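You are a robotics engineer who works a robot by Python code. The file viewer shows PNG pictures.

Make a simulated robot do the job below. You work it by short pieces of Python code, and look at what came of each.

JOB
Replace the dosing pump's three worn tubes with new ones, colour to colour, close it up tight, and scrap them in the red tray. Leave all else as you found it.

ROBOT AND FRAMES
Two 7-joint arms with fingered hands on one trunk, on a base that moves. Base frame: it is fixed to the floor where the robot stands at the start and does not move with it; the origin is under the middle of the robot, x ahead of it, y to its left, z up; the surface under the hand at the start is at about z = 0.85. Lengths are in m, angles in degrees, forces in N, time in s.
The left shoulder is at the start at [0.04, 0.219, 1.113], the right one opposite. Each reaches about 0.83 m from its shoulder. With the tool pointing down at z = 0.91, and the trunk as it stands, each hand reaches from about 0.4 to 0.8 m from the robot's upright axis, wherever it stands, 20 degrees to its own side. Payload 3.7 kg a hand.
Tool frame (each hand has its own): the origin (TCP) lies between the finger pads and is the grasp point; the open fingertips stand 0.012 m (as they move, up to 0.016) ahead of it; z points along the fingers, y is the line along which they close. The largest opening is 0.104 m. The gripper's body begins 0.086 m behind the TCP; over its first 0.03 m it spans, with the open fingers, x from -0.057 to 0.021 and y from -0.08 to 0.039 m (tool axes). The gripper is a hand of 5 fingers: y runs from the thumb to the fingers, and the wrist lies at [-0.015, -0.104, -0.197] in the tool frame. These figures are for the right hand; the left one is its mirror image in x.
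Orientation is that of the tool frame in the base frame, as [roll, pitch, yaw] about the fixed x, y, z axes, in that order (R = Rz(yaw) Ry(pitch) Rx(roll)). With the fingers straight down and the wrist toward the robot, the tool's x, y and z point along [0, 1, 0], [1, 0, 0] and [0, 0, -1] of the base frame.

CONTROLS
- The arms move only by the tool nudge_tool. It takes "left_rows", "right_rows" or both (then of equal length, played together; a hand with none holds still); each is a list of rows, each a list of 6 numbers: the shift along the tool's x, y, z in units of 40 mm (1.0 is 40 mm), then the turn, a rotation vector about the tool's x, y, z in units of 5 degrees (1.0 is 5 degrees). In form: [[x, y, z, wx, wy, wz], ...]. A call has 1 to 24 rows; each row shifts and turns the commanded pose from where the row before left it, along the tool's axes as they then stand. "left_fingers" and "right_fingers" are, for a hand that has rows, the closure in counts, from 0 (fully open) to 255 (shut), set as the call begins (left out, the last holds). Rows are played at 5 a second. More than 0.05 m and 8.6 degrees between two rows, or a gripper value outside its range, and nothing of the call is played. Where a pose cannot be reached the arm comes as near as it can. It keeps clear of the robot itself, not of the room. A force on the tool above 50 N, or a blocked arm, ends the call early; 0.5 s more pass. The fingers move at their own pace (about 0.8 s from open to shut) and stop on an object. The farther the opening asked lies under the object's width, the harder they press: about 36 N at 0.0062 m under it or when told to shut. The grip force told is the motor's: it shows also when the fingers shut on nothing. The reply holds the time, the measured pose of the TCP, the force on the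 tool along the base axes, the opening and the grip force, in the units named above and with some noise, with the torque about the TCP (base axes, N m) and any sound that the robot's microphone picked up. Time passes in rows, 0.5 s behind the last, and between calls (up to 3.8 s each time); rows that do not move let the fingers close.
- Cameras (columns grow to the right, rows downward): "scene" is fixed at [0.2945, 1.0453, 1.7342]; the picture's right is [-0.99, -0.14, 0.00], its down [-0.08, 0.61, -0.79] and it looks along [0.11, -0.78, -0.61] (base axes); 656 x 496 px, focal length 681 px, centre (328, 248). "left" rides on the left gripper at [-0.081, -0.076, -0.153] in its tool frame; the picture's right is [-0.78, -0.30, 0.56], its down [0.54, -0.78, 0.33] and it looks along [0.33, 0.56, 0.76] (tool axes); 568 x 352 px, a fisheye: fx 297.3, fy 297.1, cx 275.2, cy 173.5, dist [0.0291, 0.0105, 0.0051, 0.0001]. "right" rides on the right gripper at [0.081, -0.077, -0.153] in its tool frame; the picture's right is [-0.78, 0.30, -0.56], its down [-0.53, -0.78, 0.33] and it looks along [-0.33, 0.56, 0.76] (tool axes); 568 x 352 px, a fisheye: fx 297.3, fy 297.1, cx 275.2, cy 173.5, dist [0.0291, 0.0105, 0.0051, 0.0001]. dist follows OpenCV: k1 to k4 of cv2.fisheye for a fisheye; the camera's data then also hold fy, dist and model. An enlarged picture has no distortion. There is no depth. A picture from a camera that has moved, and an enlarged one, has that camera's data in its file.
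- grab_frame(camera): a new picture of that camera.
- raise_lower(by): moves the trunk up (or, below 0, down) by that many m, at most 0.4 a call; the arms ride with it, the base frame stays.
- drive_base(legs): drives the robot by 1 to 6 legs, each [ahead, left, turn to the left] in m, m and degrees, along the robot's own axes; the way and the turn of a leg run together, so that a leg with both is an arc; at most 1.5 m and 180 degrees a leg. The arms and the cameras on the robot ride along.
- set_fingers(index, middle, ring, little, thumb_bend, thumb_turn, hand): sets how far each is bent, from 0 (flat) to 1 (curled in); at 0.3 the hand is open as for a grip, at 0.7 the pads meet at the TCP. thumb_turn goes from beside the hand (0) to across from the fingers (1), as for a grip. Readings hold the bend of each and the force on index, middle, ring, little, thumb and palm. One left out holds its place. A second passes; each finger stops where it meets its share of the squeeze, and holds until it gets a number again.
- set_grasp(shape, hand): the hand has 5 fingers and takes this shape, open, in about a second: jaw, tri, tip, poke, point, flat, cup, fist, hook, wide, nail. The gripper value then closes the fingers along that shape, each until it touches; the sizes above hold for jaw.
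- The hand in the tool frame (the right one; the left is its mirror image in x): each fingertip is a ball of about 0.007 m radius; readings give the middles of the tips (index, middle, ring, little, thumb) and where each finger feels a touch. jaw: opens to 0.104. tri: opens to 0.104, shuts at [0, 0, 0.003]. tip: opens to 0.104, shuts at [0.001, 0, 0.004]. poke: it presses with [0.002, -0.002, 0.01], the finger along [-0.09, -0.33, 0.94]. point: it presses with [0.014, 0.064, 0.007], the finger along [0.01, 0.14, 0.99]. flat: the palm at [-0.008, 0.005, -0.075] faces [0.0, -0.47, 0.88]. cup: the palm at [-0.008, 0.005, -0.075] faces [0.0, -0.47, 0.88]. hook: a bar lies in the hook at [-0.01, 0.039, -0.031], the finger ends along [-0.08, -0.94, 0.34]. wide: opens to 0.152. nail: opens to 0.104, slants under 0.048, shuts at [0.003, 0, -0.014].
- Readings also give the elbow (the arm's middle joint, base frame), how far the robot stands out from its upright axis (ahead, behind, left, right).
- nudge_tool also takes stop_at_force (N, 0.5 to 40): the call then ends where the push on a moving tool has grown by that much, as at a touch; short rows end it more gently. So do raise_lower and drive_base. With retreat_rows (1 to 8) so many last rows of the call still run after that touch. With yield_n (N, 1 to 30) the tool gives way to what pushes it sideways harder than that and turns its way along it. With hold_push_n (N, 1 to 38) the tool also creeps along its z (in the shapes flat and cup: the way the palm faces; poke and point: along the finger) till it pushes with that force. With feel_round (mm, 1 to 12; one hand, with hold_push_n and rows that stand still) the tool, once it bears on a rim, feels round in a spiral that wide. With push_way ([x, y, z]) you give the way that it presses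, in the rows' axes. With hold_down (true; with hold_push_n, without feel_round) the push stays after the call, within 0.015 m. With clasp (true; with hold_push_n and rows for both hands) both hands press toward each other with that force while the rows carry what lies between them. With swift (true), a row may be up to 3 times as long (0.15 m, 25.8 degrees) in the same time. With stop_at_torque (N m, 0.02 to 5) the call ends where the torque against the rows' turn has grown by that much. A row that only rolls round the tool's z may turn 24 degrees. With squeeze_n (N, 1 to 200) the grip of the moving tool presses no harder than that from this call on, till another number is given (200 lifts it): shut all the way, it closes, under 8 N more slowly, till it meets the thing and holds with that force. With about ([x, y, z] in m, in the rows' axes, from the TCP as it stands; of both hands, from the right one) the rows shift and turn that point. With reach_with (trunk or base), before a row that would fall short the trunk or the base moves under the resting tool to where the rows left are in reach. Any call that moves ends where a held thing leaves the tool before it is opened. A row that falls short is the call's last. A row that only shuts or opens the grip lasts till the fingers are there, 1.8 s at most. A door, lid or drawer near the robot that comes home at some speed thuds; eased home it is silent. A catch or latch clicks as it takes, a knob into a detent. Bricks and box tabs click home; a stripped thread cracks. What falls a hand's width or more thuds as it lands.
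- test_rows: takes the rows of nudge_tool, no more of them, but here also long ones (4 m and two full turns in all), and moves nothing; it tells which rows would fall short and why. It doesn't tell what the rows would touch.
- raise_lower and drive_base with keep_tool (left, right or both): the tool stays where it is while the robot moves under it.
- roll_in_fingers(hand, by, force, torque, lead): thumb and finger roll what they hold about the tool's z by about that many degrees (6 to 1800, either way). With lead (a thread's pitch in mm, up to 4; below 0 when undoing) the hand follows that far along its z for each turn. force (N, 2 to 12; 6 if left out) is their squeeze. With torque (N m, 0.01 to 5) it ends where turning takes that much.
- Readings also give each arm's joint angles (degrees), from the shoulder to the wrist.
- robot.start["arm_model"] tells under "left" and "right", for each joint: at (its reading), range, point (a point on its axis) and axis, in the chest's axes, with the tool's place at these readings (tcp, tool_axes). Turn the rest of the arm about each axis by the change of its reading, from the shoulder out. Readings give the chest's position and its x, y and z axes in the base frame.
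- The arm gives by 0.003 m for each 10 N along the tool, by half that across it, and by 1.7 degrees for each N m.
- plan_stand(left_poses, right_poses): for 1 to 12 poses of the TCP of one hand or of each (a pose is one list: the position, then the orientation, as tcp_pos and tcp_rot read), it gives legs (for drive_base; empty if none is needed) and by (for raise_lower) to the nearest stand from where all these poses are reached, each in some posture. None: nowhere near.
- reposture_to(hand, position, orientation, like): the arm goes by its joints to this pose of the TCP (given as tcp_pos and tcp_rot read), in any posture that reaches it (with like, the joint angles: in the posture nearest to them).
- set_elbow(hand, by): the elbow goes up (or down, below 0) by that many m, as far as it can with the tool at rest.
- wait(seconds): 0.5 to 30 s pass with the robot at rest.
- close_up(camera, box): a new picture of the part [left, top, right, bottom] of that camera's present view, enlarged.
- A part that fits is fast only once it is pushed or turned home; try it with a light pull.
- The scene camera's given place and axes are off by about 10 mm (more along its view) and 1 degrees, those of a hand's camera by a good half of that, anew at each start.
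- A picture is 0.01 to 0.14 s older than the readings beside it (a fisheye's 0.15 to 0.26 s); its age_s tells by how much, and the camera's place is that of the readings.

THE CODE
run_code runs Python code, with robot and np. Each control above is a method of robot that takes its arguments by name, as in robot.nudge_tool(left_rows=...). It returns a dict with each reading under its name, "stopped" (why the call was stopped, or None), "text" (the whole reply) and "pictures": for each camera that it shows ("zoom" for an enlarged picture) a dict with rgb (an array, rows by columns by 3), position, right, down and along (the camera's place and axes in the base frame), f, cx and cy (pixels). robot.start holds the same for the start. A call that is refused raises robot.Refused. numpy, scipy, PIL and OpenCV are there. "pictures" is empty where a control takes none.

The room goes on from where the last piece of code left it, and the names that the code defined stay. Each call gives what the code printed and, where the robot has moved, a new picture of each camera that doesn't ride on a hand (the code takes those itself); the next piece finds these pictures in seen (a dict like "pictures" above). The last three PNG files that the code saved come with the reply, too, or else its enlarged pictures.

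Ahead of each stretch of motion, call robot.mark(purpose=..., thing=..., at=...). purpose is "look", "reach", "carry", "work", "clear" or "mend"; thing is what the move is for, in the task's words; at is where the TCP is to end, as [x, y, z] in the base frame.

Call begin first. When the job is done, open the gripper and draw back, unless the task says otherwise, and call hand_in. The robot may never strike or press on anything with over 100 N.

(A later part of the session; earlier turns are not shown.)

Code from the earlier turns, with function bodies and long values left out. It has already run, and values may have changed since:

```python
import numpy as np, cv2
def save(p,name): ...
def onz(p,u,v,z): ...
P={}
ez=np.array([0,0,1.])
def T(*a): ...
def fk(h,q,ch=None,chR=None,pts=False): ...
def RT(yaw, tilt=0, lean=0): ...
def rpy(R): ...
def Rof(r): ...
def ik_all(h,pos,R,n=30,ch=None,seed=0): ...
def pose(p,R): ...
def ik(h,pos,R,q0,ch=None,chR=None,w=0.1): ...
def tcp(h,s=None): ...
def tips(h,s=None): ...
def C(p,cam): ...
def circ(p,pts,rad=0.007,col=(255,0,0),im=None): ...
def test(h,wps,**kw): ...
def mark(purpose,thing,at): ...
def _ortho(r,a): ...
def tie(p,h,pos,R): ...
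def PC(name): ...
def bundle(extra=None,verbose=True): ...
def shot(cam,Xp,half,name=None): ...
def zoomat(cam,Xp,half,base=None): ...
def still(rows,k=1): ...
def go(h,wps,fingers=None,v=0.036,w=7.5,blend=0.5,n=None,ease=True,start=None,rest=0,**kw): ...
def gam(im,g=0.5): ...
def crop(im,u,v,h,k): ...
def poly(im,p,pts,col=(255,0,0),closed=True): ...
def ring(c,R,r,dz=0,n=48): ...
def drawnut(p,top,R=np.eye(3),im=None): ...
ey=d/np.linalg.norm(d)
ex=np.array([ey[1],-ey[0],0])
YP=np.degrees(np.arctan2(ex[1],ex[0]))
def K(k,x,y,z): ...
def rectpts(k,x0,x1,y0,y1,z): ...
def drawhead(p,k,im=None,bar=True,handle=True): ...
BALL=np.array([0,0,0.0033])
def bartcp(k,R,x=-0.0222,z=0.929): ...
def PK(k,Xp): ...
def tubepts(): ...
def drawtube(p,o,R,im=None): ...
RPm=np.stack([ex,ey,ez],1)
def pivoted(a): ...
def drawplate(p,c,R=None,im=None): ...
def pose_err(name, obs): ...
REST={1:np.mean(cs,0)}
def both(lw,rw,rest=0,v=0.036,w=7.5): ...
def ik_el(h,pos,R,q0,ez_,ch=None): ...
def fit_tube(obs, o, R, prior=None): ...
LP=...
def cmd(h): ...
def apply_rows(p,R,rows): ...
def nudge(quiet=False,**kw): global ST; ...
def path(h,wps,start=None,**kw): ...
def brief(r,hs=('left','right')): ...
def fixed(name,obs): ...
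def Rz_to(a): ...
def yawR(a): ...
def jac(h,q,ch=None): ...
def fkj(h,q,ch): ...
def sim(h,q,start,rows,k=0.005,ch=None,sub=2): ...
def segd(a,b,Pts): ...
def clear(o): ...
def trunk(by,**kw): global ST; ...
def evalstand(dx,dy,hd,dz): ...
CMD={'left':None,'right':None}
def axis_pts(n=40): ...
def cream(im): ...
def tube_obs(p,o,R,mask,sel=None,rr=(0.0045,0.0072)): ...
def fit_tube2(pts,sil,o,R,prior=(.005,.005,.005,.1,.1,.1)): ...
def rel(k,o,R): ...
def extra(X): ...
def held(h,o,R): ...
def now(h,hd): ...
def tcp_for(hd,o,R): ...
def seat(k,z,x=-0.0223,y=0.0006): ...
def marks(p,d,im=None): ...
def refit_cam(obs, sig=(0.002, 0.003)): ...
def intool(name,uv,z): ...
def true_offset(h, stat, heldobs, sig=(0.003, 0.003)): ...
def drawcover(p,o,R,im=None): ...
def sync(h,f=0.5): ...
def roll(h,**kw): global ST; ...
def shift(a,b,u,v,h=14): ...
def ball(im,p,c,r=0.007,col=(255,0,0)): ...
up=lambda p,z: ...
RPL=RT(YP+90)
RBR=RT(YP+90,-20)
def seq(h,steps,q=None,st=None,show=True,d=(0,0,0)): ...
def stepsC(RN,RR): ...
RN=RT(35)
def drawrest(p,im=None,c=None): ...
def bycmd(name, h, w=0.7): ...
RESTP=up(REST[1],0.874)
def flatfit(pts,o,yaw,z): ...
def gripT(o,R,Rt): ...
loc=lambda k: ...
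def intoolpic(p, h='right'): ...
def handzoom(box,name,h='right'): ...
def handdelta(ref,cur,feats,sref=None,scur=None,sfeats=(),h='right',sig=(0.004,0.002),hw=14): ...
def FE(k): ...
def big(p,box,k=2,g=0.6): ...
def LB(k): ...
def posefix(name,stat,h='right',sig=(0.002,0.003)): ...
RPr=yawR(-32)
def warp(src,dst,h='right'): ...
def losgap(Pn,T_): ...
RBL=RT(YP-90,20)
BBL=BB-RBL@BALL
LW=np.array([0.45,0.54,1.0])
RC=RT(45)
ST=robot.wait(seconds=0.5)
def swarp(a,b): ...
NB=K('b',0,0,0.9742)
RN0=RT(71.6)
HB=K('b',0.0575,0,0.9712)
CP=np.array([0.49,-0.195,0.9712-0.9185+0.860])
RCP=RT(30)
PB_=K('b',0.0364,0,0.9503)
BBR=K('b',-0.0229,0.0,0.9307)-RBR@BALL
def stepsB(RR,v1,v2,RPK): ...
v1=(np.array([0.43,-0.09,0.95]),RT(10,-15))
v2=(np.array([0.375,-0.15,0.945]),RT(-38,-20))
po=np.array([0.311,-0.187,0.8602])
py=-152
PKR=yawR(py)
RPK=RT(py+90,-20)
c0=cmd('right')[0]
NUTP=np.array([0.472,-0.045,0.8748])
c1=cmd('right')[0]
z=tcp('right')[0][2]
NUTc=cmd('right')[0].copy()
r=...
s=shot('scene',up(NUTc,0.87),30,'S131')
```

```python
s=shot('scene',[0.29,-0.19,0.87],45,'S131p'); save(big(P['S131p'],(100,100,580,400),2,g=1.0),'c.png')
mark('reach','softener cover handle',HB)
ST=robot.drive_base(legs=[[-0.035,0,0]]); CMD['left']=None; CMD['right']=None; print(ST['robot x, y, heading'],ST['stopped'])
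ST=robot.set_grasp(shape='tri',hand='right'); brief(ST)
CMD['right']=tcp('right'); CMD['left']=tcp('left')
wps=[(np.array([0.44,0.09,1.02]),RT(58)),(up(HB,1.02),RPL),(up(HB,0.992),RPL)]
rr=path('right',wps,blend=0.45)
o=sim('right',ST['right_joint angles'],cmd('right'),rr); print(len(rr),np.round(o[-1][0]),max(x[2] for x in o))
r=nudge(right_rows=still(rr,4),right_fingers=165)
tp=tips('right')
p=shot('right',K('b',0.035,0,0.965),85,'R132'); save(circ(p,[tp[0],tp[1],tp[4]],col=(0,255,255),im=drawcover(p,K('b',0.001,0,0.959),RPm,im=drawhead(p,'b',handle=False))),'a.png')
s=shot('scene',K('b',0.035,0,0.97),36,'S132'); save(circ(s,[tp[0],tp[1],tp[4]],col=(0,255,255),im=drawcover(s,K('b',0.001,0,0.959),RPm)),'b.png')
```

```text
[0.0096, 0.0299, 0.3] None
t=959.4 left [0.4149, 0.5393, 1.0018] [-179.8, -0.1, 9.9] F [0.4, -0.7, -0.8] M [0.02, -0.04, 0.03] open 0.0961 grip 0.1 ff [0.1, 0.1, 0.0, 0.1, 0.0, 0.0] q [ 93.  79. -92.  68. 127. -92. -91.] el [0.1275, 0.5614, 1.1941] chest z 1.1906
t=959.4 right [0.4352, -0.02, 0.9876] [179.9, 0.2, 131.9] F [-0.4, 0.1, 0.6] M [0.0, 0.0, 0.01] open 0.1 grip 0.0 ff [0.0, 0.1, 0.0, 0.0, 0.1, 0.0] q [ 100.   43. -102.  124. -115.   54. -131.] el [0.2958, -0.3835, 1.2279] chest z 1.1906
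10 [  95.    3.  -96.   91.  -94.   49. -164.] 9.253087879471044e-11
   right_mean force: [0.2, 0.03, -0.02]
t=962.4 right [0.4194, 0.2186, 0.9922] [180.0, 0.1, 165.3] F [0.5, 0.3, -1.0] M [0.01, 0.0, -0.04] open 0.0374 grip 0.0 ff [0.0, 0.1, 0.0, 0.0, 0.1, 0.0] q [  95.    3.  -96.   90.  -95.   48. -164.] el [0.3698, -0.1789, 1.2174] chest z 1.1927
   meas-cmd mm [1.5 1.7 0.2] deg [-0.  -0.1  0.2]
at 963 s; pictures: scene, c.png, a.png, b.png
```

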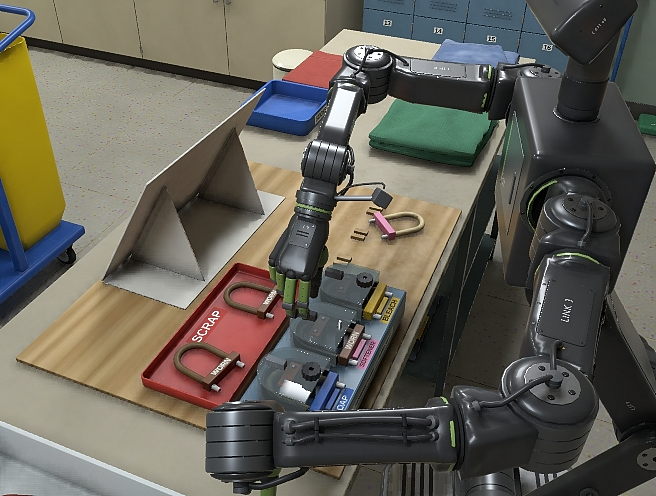

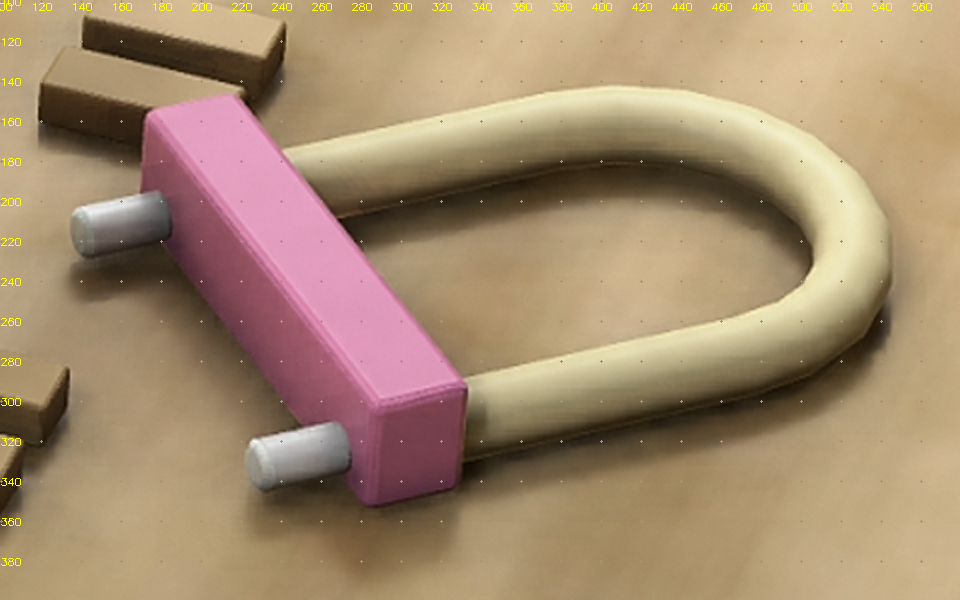

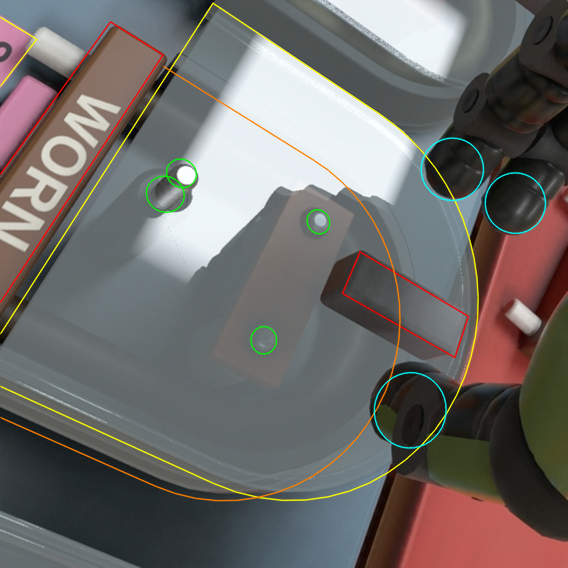

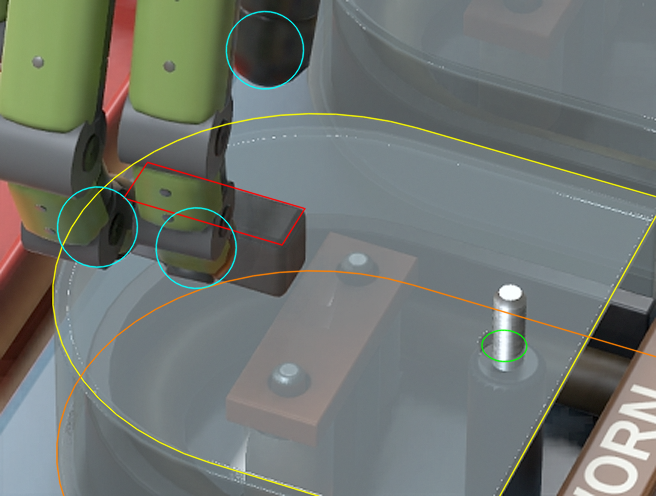

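```python
CMD['right']=(cmd('right')[0]+ex*0.0004+ey*0.0016+ez*0.0005,RPL)
HB=K('b',0.0572,0,0.9718)
r=go('right',[(HB,RPL)],n=5,rest=1)
r=nudge(right_rows=[[0]*6]*6,right_fingers=255,squeeze_n=14)
tp=tips('right')
p=shot('right',K('b',0.022,0,0.96),100,'R133'); save(circ(p,[tp[0],tp[1],tp[4]],col=(0,255,255),im=drawcover(p,K('b',0.001,0,0.959),RPm,im=drawhead(p,'b',handle=False))),'a.png')
s=shot('scene',K('b',0.025,0,0.96),40,'S133'); save(circ(s,[tp[0],tp[1],tp[4]],col=(0,255,255),im=drawcover(s,K('b',0.001,0,0.959),RPm)),'b.png')
s=PC('S131p')
po,py=flatfit([(s,LP['tR'],230,331),(s,LP['tL'],141,215),(s,LP['FR'],334,290),(s,LP['NR'],286,301),(s,LP['nr'],283,353),(s,LP['fr'],330,343),(s,LP['NL'],171,155),(s,LP['FL'],219,145)],[0.315,-0.182],-152,0.8602)
PKR=yawR(py); RPK=RT(py+90,-20); PKB=gripT(po,PKR,RPK); save(drawtube(s,po,PKR),'c.png')
```

```text
t=966.0 right [0.4181, 0.2161, 0.9731] [-179.9, 0.1, 165.0] F [0.5, 0.6, -0.6] M [-0.01, 0.02, 0.02] open 0.0374 grip 0.0 ff [0.0, 0.1, 0.0, 0.0, 0.1, 0.0] q [  93.    3.  -97.   91.  -97.   47. -164.] el [0.3697, -0.1794, 1.2079] chest z 1.1927
   meas-cmd mm [ 0.5 -0.9  1.3] deg [-0.1 -0.1 -0.1]
   right_mean force: [0.19, 0.06, 0.1]
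   right_touch: [[0.0089, 0.0063, 0.0037], [-0.0077, 0.0052, 0.0044], -, -, [-0.0003, -0.0061, 0.0033]]
t=968.5 right [0.4182, 0.216, 0.9731] [-179.9, 0.1, 165.0] F [0.0, -0.6, -0.6] M [0.02, -0.02, -0.01] open 0.007 grip 13.9 ff [6.6, 7.0, 0.0, 0.1, 13.6, 0.1] q [  93.    3.  -97.   91.  -97.   47. -163.] el [0.3696, -0.1811, 1.2059] chest z 1.1927
   meas-cmd mm [ 0.6 -1.   1.3] deg [-0.1 -0.1 -0.1]
[   0.3121   -0.1878 -151.1056] rms px 1.7424693796797344
at 969 s; pictures: scene, a.png, b.png, c.png
```

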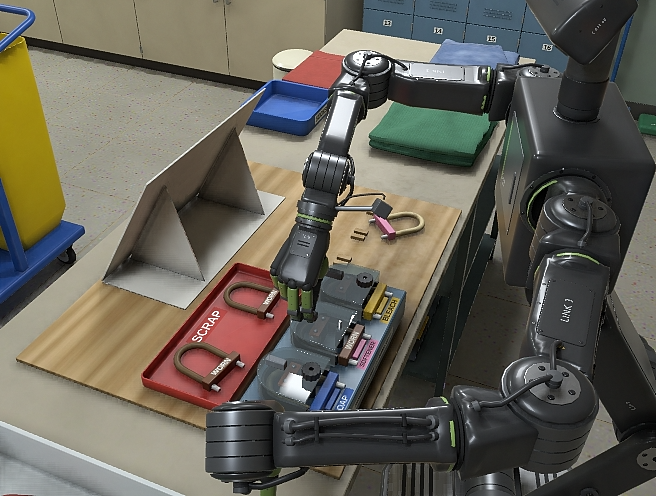

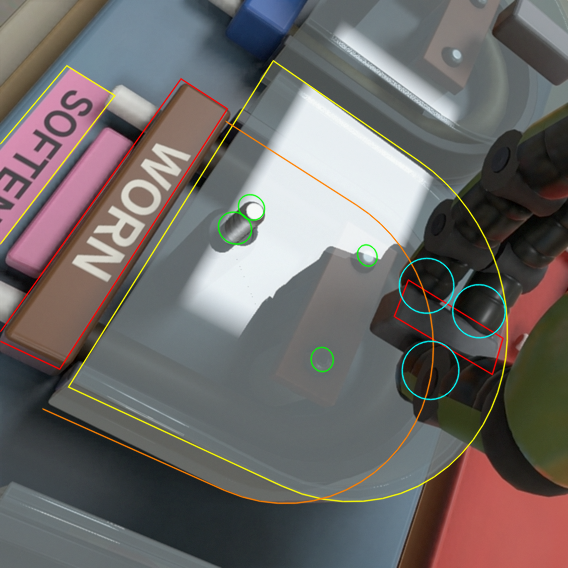

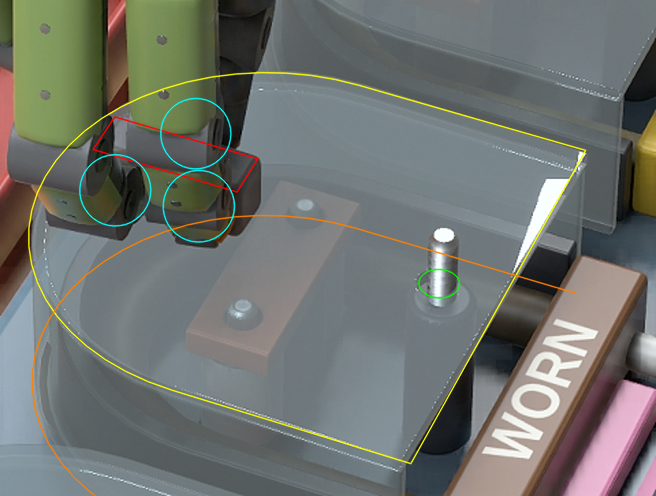

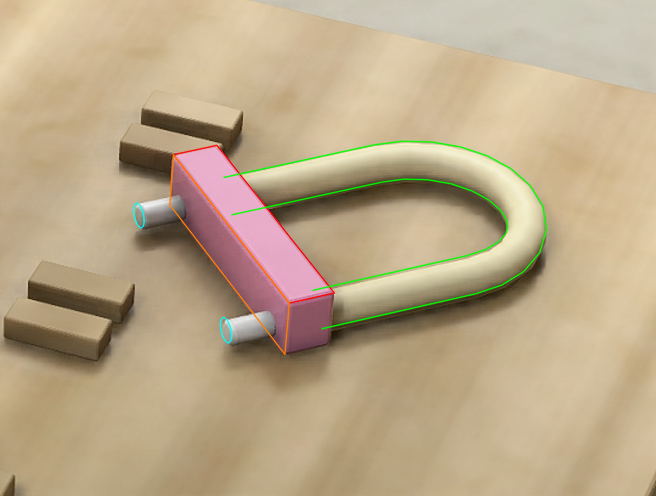

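```python
HBc=cmd('right')[0].copy(); CP=np.array([0.49,-0.195,0.9145]); RCP=RT(30)
mark('carry','softener cover to the board',CP)
rr=path('right',[(HBc+[0,0,0.022],RPL)],n=3,ease=False); rr=[[a*k for a in w] for w,k in zip(rr,(0.45,0.95,1.6))]
rr+=path('right',[(HBc+[0,0,0.08],RPL),(np.array([0.47,0.03,1.05]),RT(55)),(up(CP,0.985),RCP),(CP+[0,0,0.007],RCP)],start=(HBc+[0,0,0.022],RPL),blend=0.35)
o=sim('right',ST['right_joint angles'],cmd('right'),rr); print(len(rr),np.round(o[-1][0]),max(x[2] for x in o),min(x[0][6] for x in o))
r=nudge(right_rows=rr)
c1=cmd('right')[0]
r=go('right',[(CP-[0,0,0.006],RCP)],n=6,ease=False,stop_at_force=2.5)
ST=robot.wait(seconds=0.5); brief(ST,['right'])
RCv=yawR(-60); CVo=up(CP-RCv@[0.0562,0,0],0.9015)
s=shot('scene',[0.47,-0.17,0.89],50,'S134'); save(drawcover(s,CVo,RCv),'b.png')
p=shot('right',CVo+RCv@[0.022,0,0],100,'R134'); save(np.hstack([gam(warp(P['R133'],P['R134']),0.8),gam(p['rgb'],0.8)]),'a.png')
s=shot('scene',K('b',0.02,0,0.94),42,'S134b'); save(drawplate(s,K('b',0.0364,0,0.9496),im=drawhead(s,'b',handle=False)),'c.png')
```

```text
21 [  89.   66. -102.  114. -112.   44. -153.] 9.871448828555791e-11 -166.0552612173593
   right_touch: [[0.0092, 0.0066, 0.0039], [-0.0081, 0.005, 0.0027], -, -, [0.0002, -0.0054, 0.0026]]
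t=973.8 right [0.4926, -0.1963, 0.9219] [179.9, 0.0, 119.9] F [0.1, -0.7, -0.3] M [-0.03, -0.01, 0.02] open 0.0073 grip 13.7 ff [4.7, 8.4, 0.1, 0.0, 13.2, 0.0] q [  92.   65. -105.  113. -112.   43. -153.] el [0.2039, -0.4641, 1.1875] chest z 1.1877
   meas-cmd mm [ 2.6 -1.3  0.4] deg [ 0.  -0.1 -0.1]
STOPPED: stopped in row 6 (right hand): the force on the tool changed by as much as was asked; the commanded pose now lies on the row's line, as far along as the tool got
   right_touch: [[0.0085, 0.0058, 0.0038], [-0.0085, 0.0054, 0.0029], -, -, [-0.0008, -0.0055, 0.0034]]
t=975.4 right [0.4901, -0.1964, 0.9145] [179.9, 0.0, 119.9] F [-0.4, 0.3, -0.7] M [0.04, 0.02, 0.01] open 0.0073 grip 14.0 ff [5.1, 8.3, 0.0, 0.0, 13.3, 0.0] q [  90.   65. -105.  113. -113.   42. -152.] el [0.2004, -0.4615, 1.1845] chest z 1.1877
   right_mean force: [0.23, 0.3, 0.24]
   right_touch: [[0.0097, 0.0054, 0.0037], [-0.0074, 0.0052, 0.0035], -, -, [0.0001, -0.0061, 0.0032]]
t=975.9 right [0.4901, -0.1964, 0.9145] [179.9, 0.0, 119.9] F [-0.4, -0.4, 0.0] M [0.01, -0.02, 0.01] open 0.0074 grip 14.4 ff [5.1, 8.4, 0.0, 0.1, 13.4, 0.1] q [  90.   65. -105.  113. -113.   42. -152.] el [0.2004, -0.4615, 1.1845] chest z 1.1877
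at 978 s; pictures: scene, b.png, a.png, c.png
```

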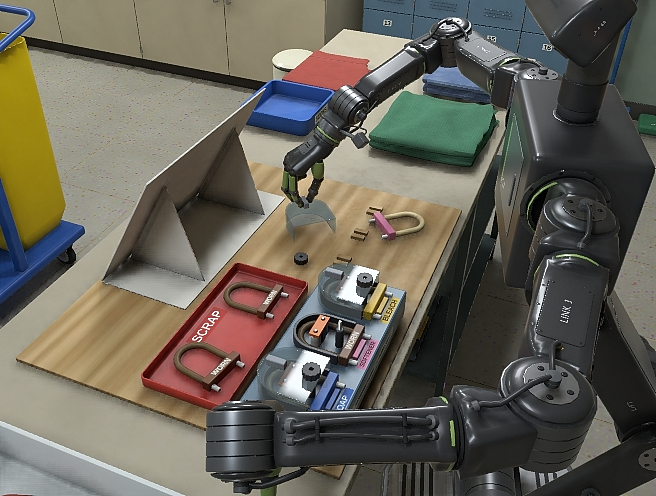

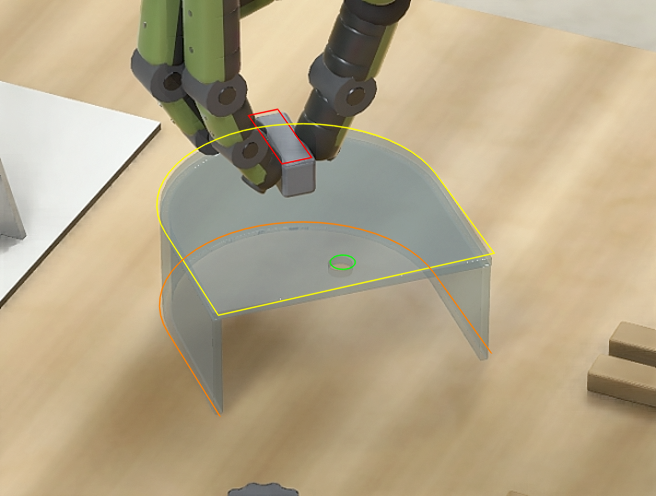

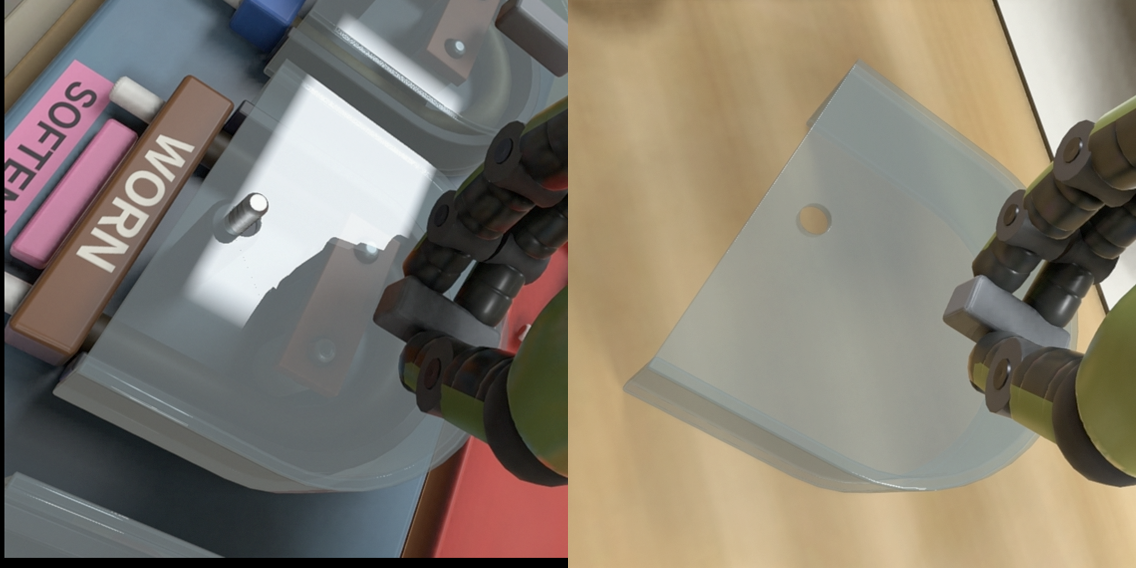

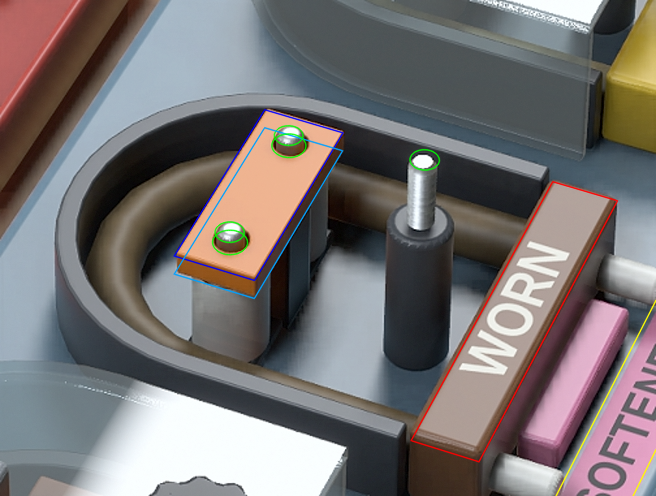

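```python
assert tcp('right')[0][2]<0.917
CMD['right']=(np.r_[0.5*(c1+tcp('right')[0])[:2],0.914],RCP); CPc=cmd('right')[0].copy()
mark('clear','softener cover',up(CPc,0.97))
r=nudge(right_rows=[[0]*6]*2+path('right',[(up(CPc,0.965),RCP)],n=4),right_fingers=140,quiet=True)
PB_=K('b',0.0364,0,0.9503)
mark('reach','softener rotor plate',PB_)
ST=robot.set_grasp(shape='tip',hand='right')
wps=[(np.array([0.455,0.03,1.02]),RT(55)),(up(PB_,1.015),RPL),(up(PB_,0.9535),RPL)]
rr=path('right',wps,blend=0.4)
o=sim('right',ST['right_joint angles'],cmd('right'),rr); print(len(rr),np.round(o[-1][0]),max(x[2] for x in o),min(x[0][6] for x in o))
rr[-1:]=[[a/2 for a in rr[-1]]]*2
r=nudge(right_rows=still(rr,4),right_fingers=112)
tp=tips('right')
p=shot('right',K('b',0.03,0,0.947),70,'R135'); save(circ(p,[tp[0],tp[4]],col=(0,255,255),im=drawplate(p,K('b',0.0364,0,0.9496),im=drawhead(p,'b',handle=False))),'a.png')
s=shot('scene',K('b',0.03,0,0.95),35,'S135'); save(circ(s,[tp[0],tp[4]],col=(0,255,255),im=drawplate(s,K('b',0.0364,0,0.9496),im=drawhead(s,'b',handle=False))),'b.png')
print(PK('b',tcp('right')[0]))
```

```text
16 [  91.    2.  -98.   95. -103.   47. -157.] 1.1010980277210506e-10 -157.72980933803967
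   right_mean force: [0.0, -0.01, -0.07]
t=985.6 right [0.3973, 0.2225, 0.954] [-179.9, 0.2, 165.2] F [-0.1, -0.2, 0.3] M [-0.01, -0.04, 0.01] open 0.0618 grip 0.0 ff [0.1, 0.0, 0.0, 0.0, 0.0, 0.0] q [  92.    2.  -99.   93. -102.   46. -158.] el [0.3656, -0.1751, 1.1971] chest z 1.1899
   meas-cmd mm [-0.2  0.2  0.5] deg [-0.1 -0.2  0.1]
[ 36.2   0.1 954. ]
at 986 s; pictures: scene, a.png, b.png
```

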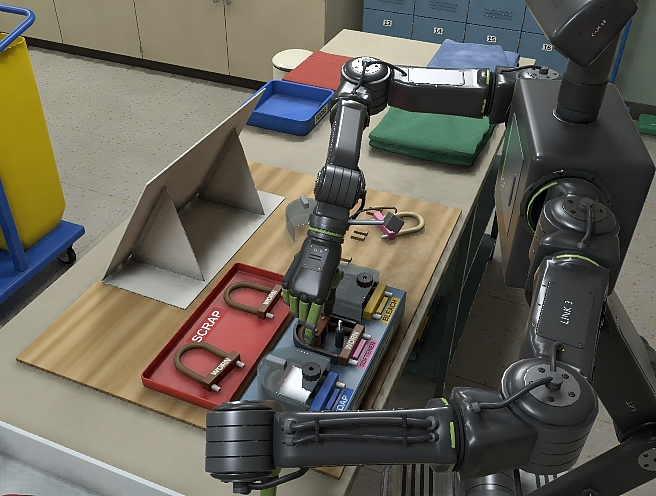

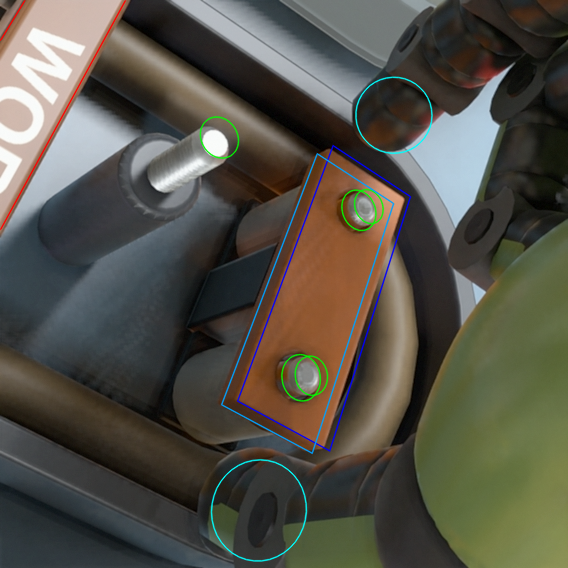

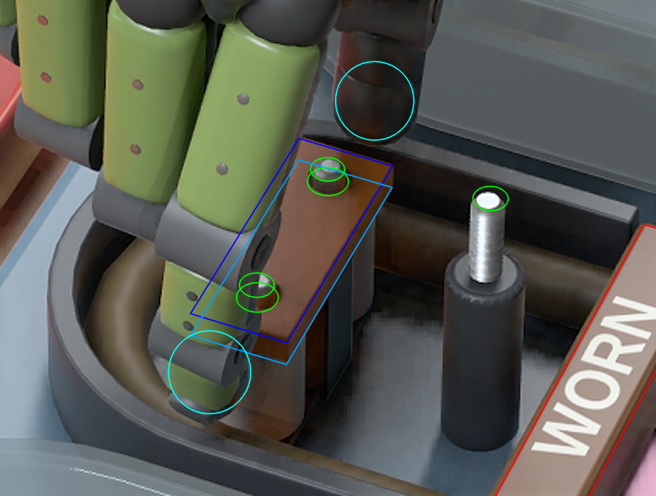

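```python
CMD['right']=(cmd('right')[0]+ex*0.0004+ez*0.0006,RPL)
go('right',[(PB_,RPL)],n=2,ease=False,quiet=True)
r=nudge(right_rows=[[0]*6]*6,right_fingers=255,squeeze_n=8)
assert 0.040<r['right_opening']<0.047
p=shot('right',K('b',0.03,0,0.947),70,'R136'); s=shot('scene',K('b',0.03,0,0.955),30,'S136'); save(gam(p['rgb'],0.7),'c.png')
PBc=cmd('right')[0].copy(); RR=RT(58); RESTP=up(REST[1],0.874)
mark('carry','softener rotor plate to its rest',RESTP)
rr=path('right',[(PBc+[0,0,0.014],RPL)],n=3,ease=False); rr=[[a*k for a in w] for w,k in zip(rr,(0.5,0.9,1.6))]
rr+=path('right',[(up(PBc,1.01),RPL),(np.array([0.43,0.08,1.01]),RT(66)),(up(RESTP,0.955)+[0.008,0.01,0],RR),(RESTP+[0,0,0.006],RR)],start=(PBc+[0,0,0.014],RPL),blend=0.4)
RBL=RT(YP-90,20); BBL=K('b',-0.0229,0.0,0.9307)-RBL@BALL
lr=path('left',[(K('a',0.0,0,1.04),RT(-100,12)),(up(BBL,1.015),RBL),(up(BBL,0.968),RBL)],blend=0.4)
lr=[[0]*6]*max(0,len(rr)-len(lr))+lr; n=max(len(lr),len(rr))+3
for h,w in (('right',rr),('left',lr)):
    o=sim(h,ST[h+'_joint angles'],cmd(h),w); print(h,len(w),np.round(o[-1][0]),max(x[2] for x in o),clear(o))
r=nudge(right_rows=still(rr,n-len(rr)),left_rows=still(lr,n-len(lr)),left_fingers=24)
p=shot('right',RESTP,70,'R137'); save(drawrest(p),'a.png')
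tp=tips('left'); p=shot('left',K('b',-0.01,0,0.94),105,'L137'); save(circ(p,[tp[0],tp[4]],col=(0,255,255),im=drawhead(p,'b',handle=False)),'b.png')
```

```text
right_mean force: [-0.03, 0.02, -0.02]
   right_touch: [[-0.0002, 0.0235, 0.0036], -, -, -, [0.0, -0.0248, 0.0026]]
t=991.1 right [0.3965, 0.2226, 0.9498] [-179.9, 0.2, 165.2] F [0.2, -0.1, -0.6] M [-0.01, 0.06, -0.02] open 0.0423 grip 8.7 ff [8.1, 0.1, 0.0, 0.0, 8.1, 0.1] q [  91.    2.  -99.   93. -103.   46. -157.] el [0.368, -0.174, 1.1938] chest z 1.1899
   meas-cmd mm [-1.   0.3 -0.5] deg [-0.1 -0.2  0.1]
right 17 [  83.   53. -105.  126. -123.   41. -153.] 1.462921367648297e-10 0.13547278543336605
left 17 [ 84.  82. -90. 134. 110. -51. -70.] 2.223589268916526e-10 0.15770917379905697
   left_mean force: [0.03, 0.11, -0.01]
   right_mean force: [0.1, -0.2, -0.14]
   right_touch: [[0.0003, 0.0231, 0.004], -, -, -, [0.0003, -0.0251, 0.0031]]
t=996.2 left [0.3385, 0.2384, 0.9679] [-179.9, -20.0, -15.1] F [0.5, -0.3, 0.6] M [0.01, -0.03, 0.0] open 0.096 grip 0.0 ff [0.0, 0.0, 0.1, 0.0, 0.0, 0.1] q [ 82.  82. -89. 133. 110. -51. -71.] el [0.114, 0.5656, 1.1825] chest z 1.1896
t=996.2 right [0.3879, -0.0583, 0.8799] [180.0, -0.2, 148.0] F [-0.3, 0.0, -0.1] M [-0.01, 0.02, -0.02] open 0.041 grip 7.9 ff [7.5, 0.0, 0.1, 0.0, 7.4, 0.0] q [  83.   53. -106.  126. -123.   40. -153.] el [0.2574, -0.4232, 1.1578] chest z 1.1896
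   meas-cmd mm [-0.6  0.5 -0.1] deg [ 0.1 -0.  -0.2]
   meas-cmd mm [ 0.1  0.2 -0.1] deg [ 0.1  0.2 -0. ]
at 996 s; pictures: scene, c.png, a.png, b.png
```

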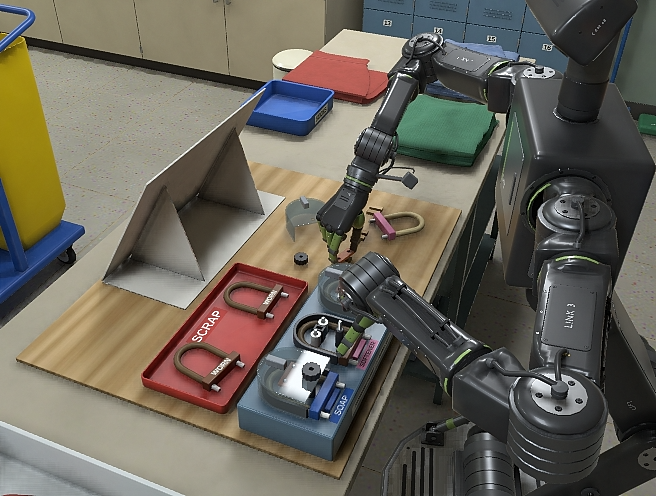

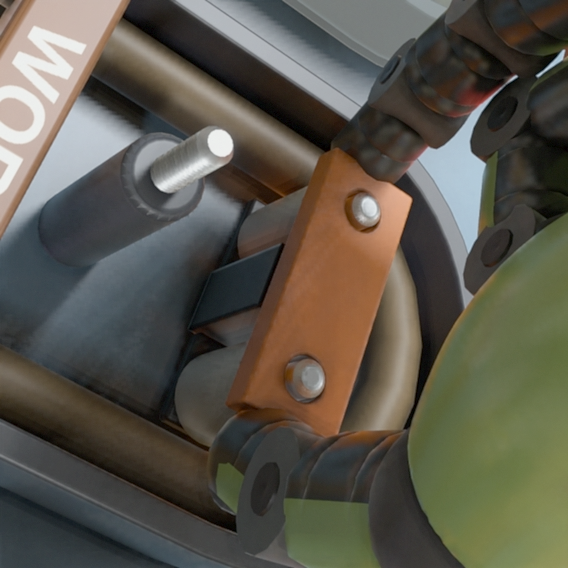

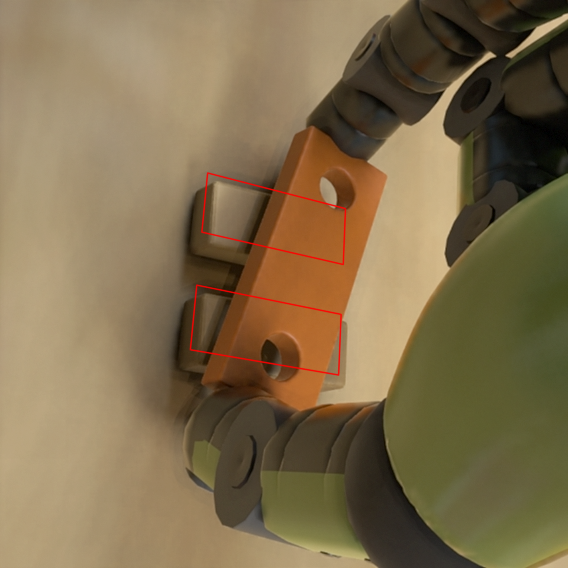

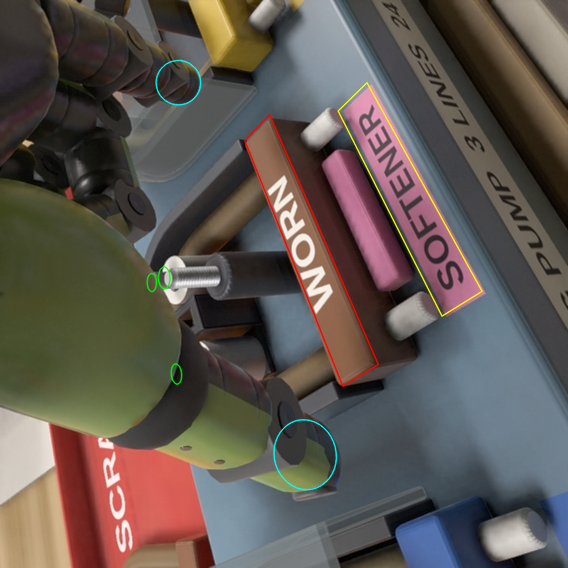

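```python
mark('reach','worn softener tube',BBL)
CMD['left']=(cmd('left')[0]+0.5*(tcp('left')[0]-cmd('left')[0]),RBL)
lr=path('left',[(BBL,RBL)],n=6); rr=path('right',[(up(RESTP,0.8741),RR)],n=6)
r=nudge(left_rows=still(lr,3),right_rows=still(rr,3))
p=shot('right',RESTP,70,'R138'); save(drawrest(p),'a.png')
tp=tips('left'); print([PK('b',tp[i]) for i in (0,4)])
p=shot('left',K('b',-0.02,0,0.935),115,'L138'); save(circ(p,[tp[0],tp[4]],col=(0,255,255),im=drawhead(p,'b',handle=False)),'b.png')
s=shot('scene',K('b',0.01,0.01,0.94),42,'S138'); save(circ(s,[tp[0],tp[4]],col=(0,255,255),im=drawhead(s,'b',handle=False)),'c.png')
```

```text
left_mean force: [-0.32, -0.08, 0.13]
   right_mean force: [-0.05, -0.16, 0.21]
   right_touch: [[0.0, 0.0235, 0.0038], -, -, -, [-0.0001, -0.0247, 0.0027]]
t=998.1 left [0.3391, 0.2388, 0.935] [-179.9, -20.0, -15.1] F [0.0, 0.3, 0.5] M [0.01, 0.01, 0.0] open 0.096 grip 0.0 ff [0.0, 0.1, 0.0, 0.0, 0.0, 0.0] q [ 78.  81. -92. 131. 106. -47. -73.] el [0.1161, 0.5675, 1.1759] chest z 1.1896
t=998.1 right [0.3881, -0.058, 0.8733] [180.0, -0.2, 148.0] F [0.6, -0.1, 0.9] M [-0.01, -0.01, -0.02] open 0.041 grip 8.2 ff [7.6, 0.0, 0.1, 0.0, 7.6, 0.0] q [  82.   53. -106.  125. -124.   40. -153.] el [0.2556, -0.4213, 1.1574] chest z 1.1896
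   meas-cmd mm [0.  0.9 1.2] deg [ 0.1 -0.  -0.2]
   meas-cmd mm [ 0.3  0.5 -0.8] deg [ 0.1  0.2 -0. ]
[array([-23.2, -53.8, 931.4]), array([-23.1,  56.1, 932.7])]
at 998 s; pictures: scene, a.png, b.png, c.png
```

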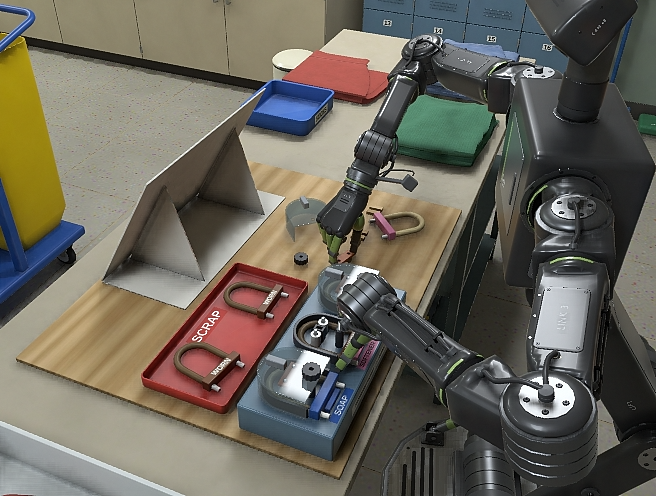

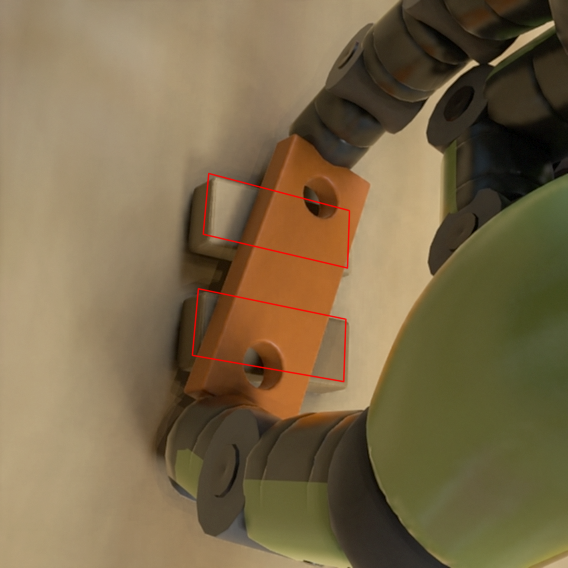

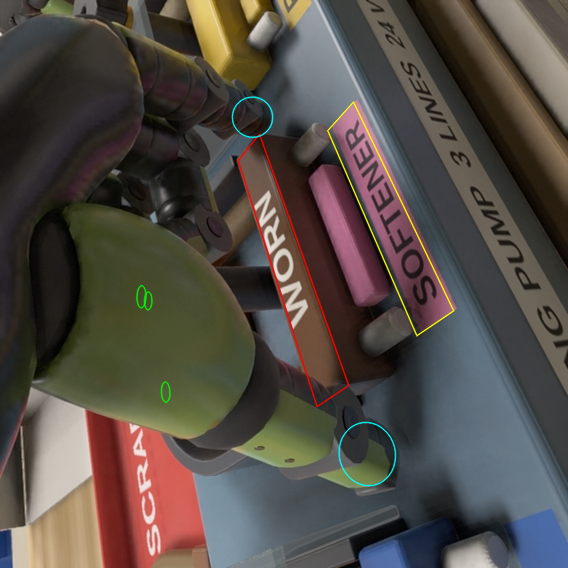

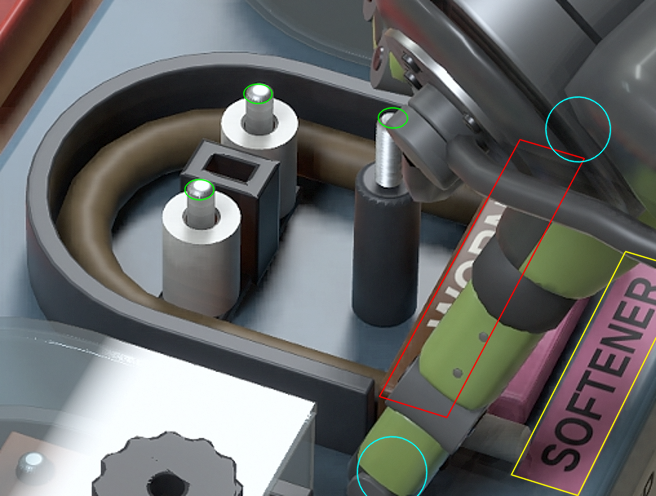

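```python
RESTc=cmd('right')[0].copy()
CMD['left']=(cmd('left')[0]+ey*0.0009+ez*0.0009,RBL)
r=nudge(left_rows=path('left',[(BBL,RBL)],n=2,ease=False),right_rows=[[0]*6]*2,right_fingers=100,quiet=True)
r=nudge(left_rows=[[0]*6]*6,left_fingers=255,squeeze_n=16,right_rows=still(path('right',[(up(RESTc,0.91),RR)],n=4),2))
print(RPm.T@np.array(ST['left_mean force']))
s=PC('S131p')
for nm,(u,v) in dict(a=(133,123),b=(222,143),c=(121,141),d=(153,89),e=(243,111),f=(141,107),g=(231,131)).items():
    print(nm,np.round(PKR.T@(onz(s,u,v,0.868)-po)*1000,1))
s=shot('scene',RESTP,35,'S139r'); save(drawplate(s,up(RESTP,0.8732),R=RPr),'a.png')
p=shot('left',K('b',-0.02,0,0.935),115,'L139'); save(drawhead(p,'b',handle=False),'b.png')
```

```text
left_mean force: [0.0, -0.02, -0.17]
   left_touch: [[0.0004, 0.0408, 0.0041], -, -, -, [-0.0005, -0.041, 0.0031]]
   right_mean force: [-0.02, 0.14, 0.22]
t=1001.3 left [0.3392, 0.238, 0.9333] [-179.9, -20.0, -15.1] F [-0.6, -0.3, -0.2] M [0.02, -0.01, 0.02] open 0.0777 grip 15.9 ff [15.4, 0.0, 0.0, 0.0, 15.4, 0.0] q [ 78.  81. -92. 131. 106. -47. -73.] el [0.1195, 0.5673, 1.1763] chest z 1.1896
t=1001.3 right [0.3868, -0.0598, 0.9103] [180.0, -0.2, 148.0] F [-0.4, -0.3, 0.2] M [-0.04, 0.0, 0.01] open 0.0663 grip 0.1 ff [0.1, 0.0, 0.0, 0.0, 0.0, 0.0] q [  87.   54. -105.  128. -117.   43. -155.] el [0.2538, -0.4276, 1.175] chest z 1.1896
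   meas-cmd mm [ 0.1  0.1 -0.5] deg [ 0.1 -0.  -0.2]
   meas-cmd mm [-1.  -1.3  0.3] deg [ 0.1  0.2 -0. ]
[ 0.0051 -0.0193 -0.17  ]
a [-4.6 74.2  7.8]
b [16.7 54.8  7.8]
c [-12.1  66.5   7.8]
d [ 9.1 89.4  7.8]
e [30.2 68.6  7.8]
f [ 1.4 81.5  7.8]
g [22.  59.8  7.8]
at 1001 s; pictures: scene, a.png, b.png
```

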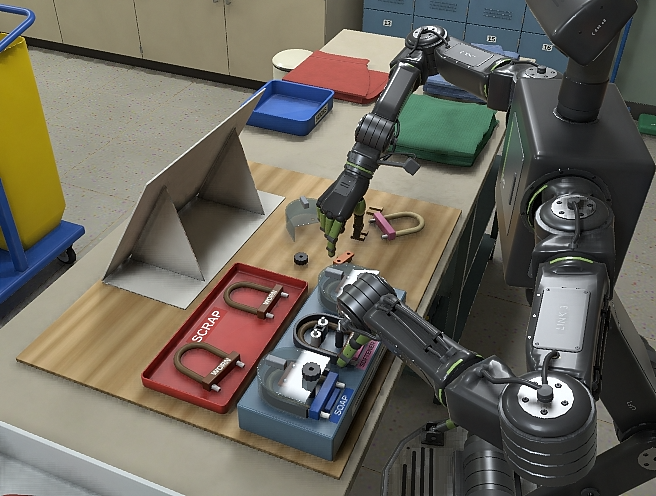

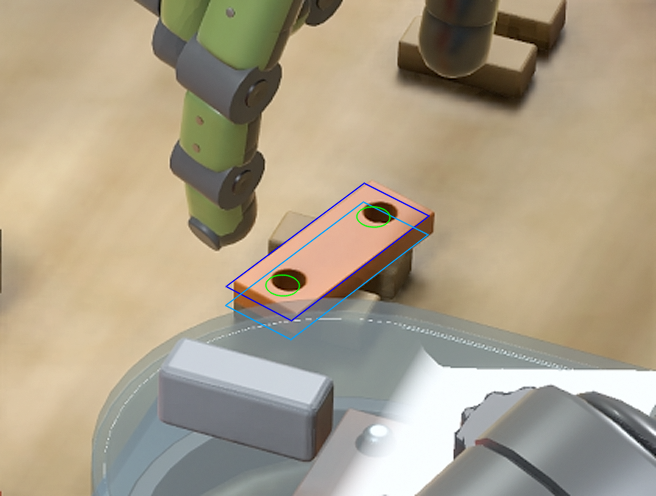

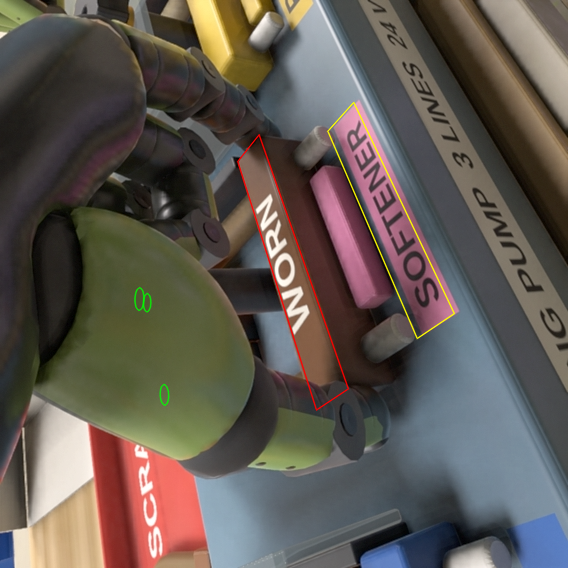

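```python
cl=cmd('left')[0]; LW=np.array([0.425,0.54,1.005]); RW=RT(-80,20)
PKB=po+PKR@[-0.0018,0,0.0148]-RPK@BALL
mark('work','pull the worn softener tube out',LW)
lr=path('left',[(cl+[0,0,0.035],RBL)],n=6,ease=False); lr=[[a*k for a in w] for w,k in zip(lr,(0.4,0.75,0.9,1.0,1.2,1.75))]
lr+=path('left',[(up(cl,1.018),RBL),(K('a',0.0,0,1.025),RT(-100,20)),(LW,RW)],start=(cl+[0,0,0.035],RBL),blend=0.35)
v1=(np.array([0.42,-0.085,0.96]),RT(12,-14)); v2=(np.array([0.365,-0.15,0.95]),RT(-38,-20))
rr=path('right',[v1,v2,(up(PKB,0.925),RPK),(up(PKB,0.905),RPK)],blend=0.5)
for h,w in (('right',rr),('left',lr)):
    o=sim(h,ST[h+'_joint angles'],cmd(h),w); print(h,len(w),np.round(o[-1][0]),max(x[2] for x in o),clear(o),np.round(np.max([x[0] for x in o],0)))
```

```text
right 19 [  92.   34. -113.  130. -101.  113.  -28.] 5.533425659859554e-10 0.15701515270703154 [ 97.  54. -97. 134. -99. 115. -28.]
left 19 [  81.   91.  -80.   83.  128.  -74. -100.] 1.2663528741077762e-10 0.1251282214106263 [ 86.  92. -80. 133. 128. -47. -68.]
at 1001 s; pictures: none, as the robot has not moved
```

```python
n=max(len(lr),len(rr))+4
r=nudge(left_rows=still(lr,n-len(lr)),right_rows=still(rr,n-len(rr)),right_fingers=36)
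tp=tips('right')
p=shot('right',po+[0,0,0.015],105,'R140'); save(circ(p,[tp[0],tp[4]],col=(0,255,255),im=drawtube(p,po,PKR)),'a.png')
s=shot('scene',po+[0,0,0.02],45,'S140'); save(circ(s,[tp[0],tp[4]],col=(0,255,255),im=drawtube(s,po,PKR)),'b.png')
s=shot('scene',K('b',0.02,0,0.94),42,'S140b'); save(drawhead(s,'b',handle=False,bar=False),'c.png')
```

```text
left_mean force: [0.26, 0.1, -0.61]
   left_touch: [[-0.0003, 0.0397, 0.0036], -, -, -, [0.0, -0.0422, 0.0024]]
   right_mean force: [0.19, 0.1, -0.21]
t=1006.0 left [0.4258, 0.5412, 1.004] [179.9, -19.9, 10.0] F [0.5, 0.2, 0.0] M [-0.02, 0.05, 0.01] open 0.0778 grip 16.1 ff [14.7, 0.0, 0.0, 0.0, 14.8, 0.0] q [  86.   91.  -84.   83.  128.  -74. -100.] el [0.0663, 0.5708, 1.1894] chest z 1.1867
t=1006.0 right [0.3155, -0.1877, 0.9044] [179.9, 19.7, 28.7] F [0.3, 0.1, 0.2] M [0.01, 0.01, 0.01] open 0.0912 grip 0.0 ff [0.1, 0.1, 0.1, 0.0, 0.0, 0.0] q [ 103.   30. -125.  130.  -97.  102.  -27.] el [0.3258, -0.3282, 1.2421] chest z 1.1867
   meas-cmd mm [ 0.8  1.2 -1. ] deg [-0.1  0.1 -0. ]
   meas-cmd mm [ 0.8 -1.3 -0.6] deg [ 0.1 -0.3 -0.2]
at 1006 s; pictures: scene, a.png, b.png, c.png
```

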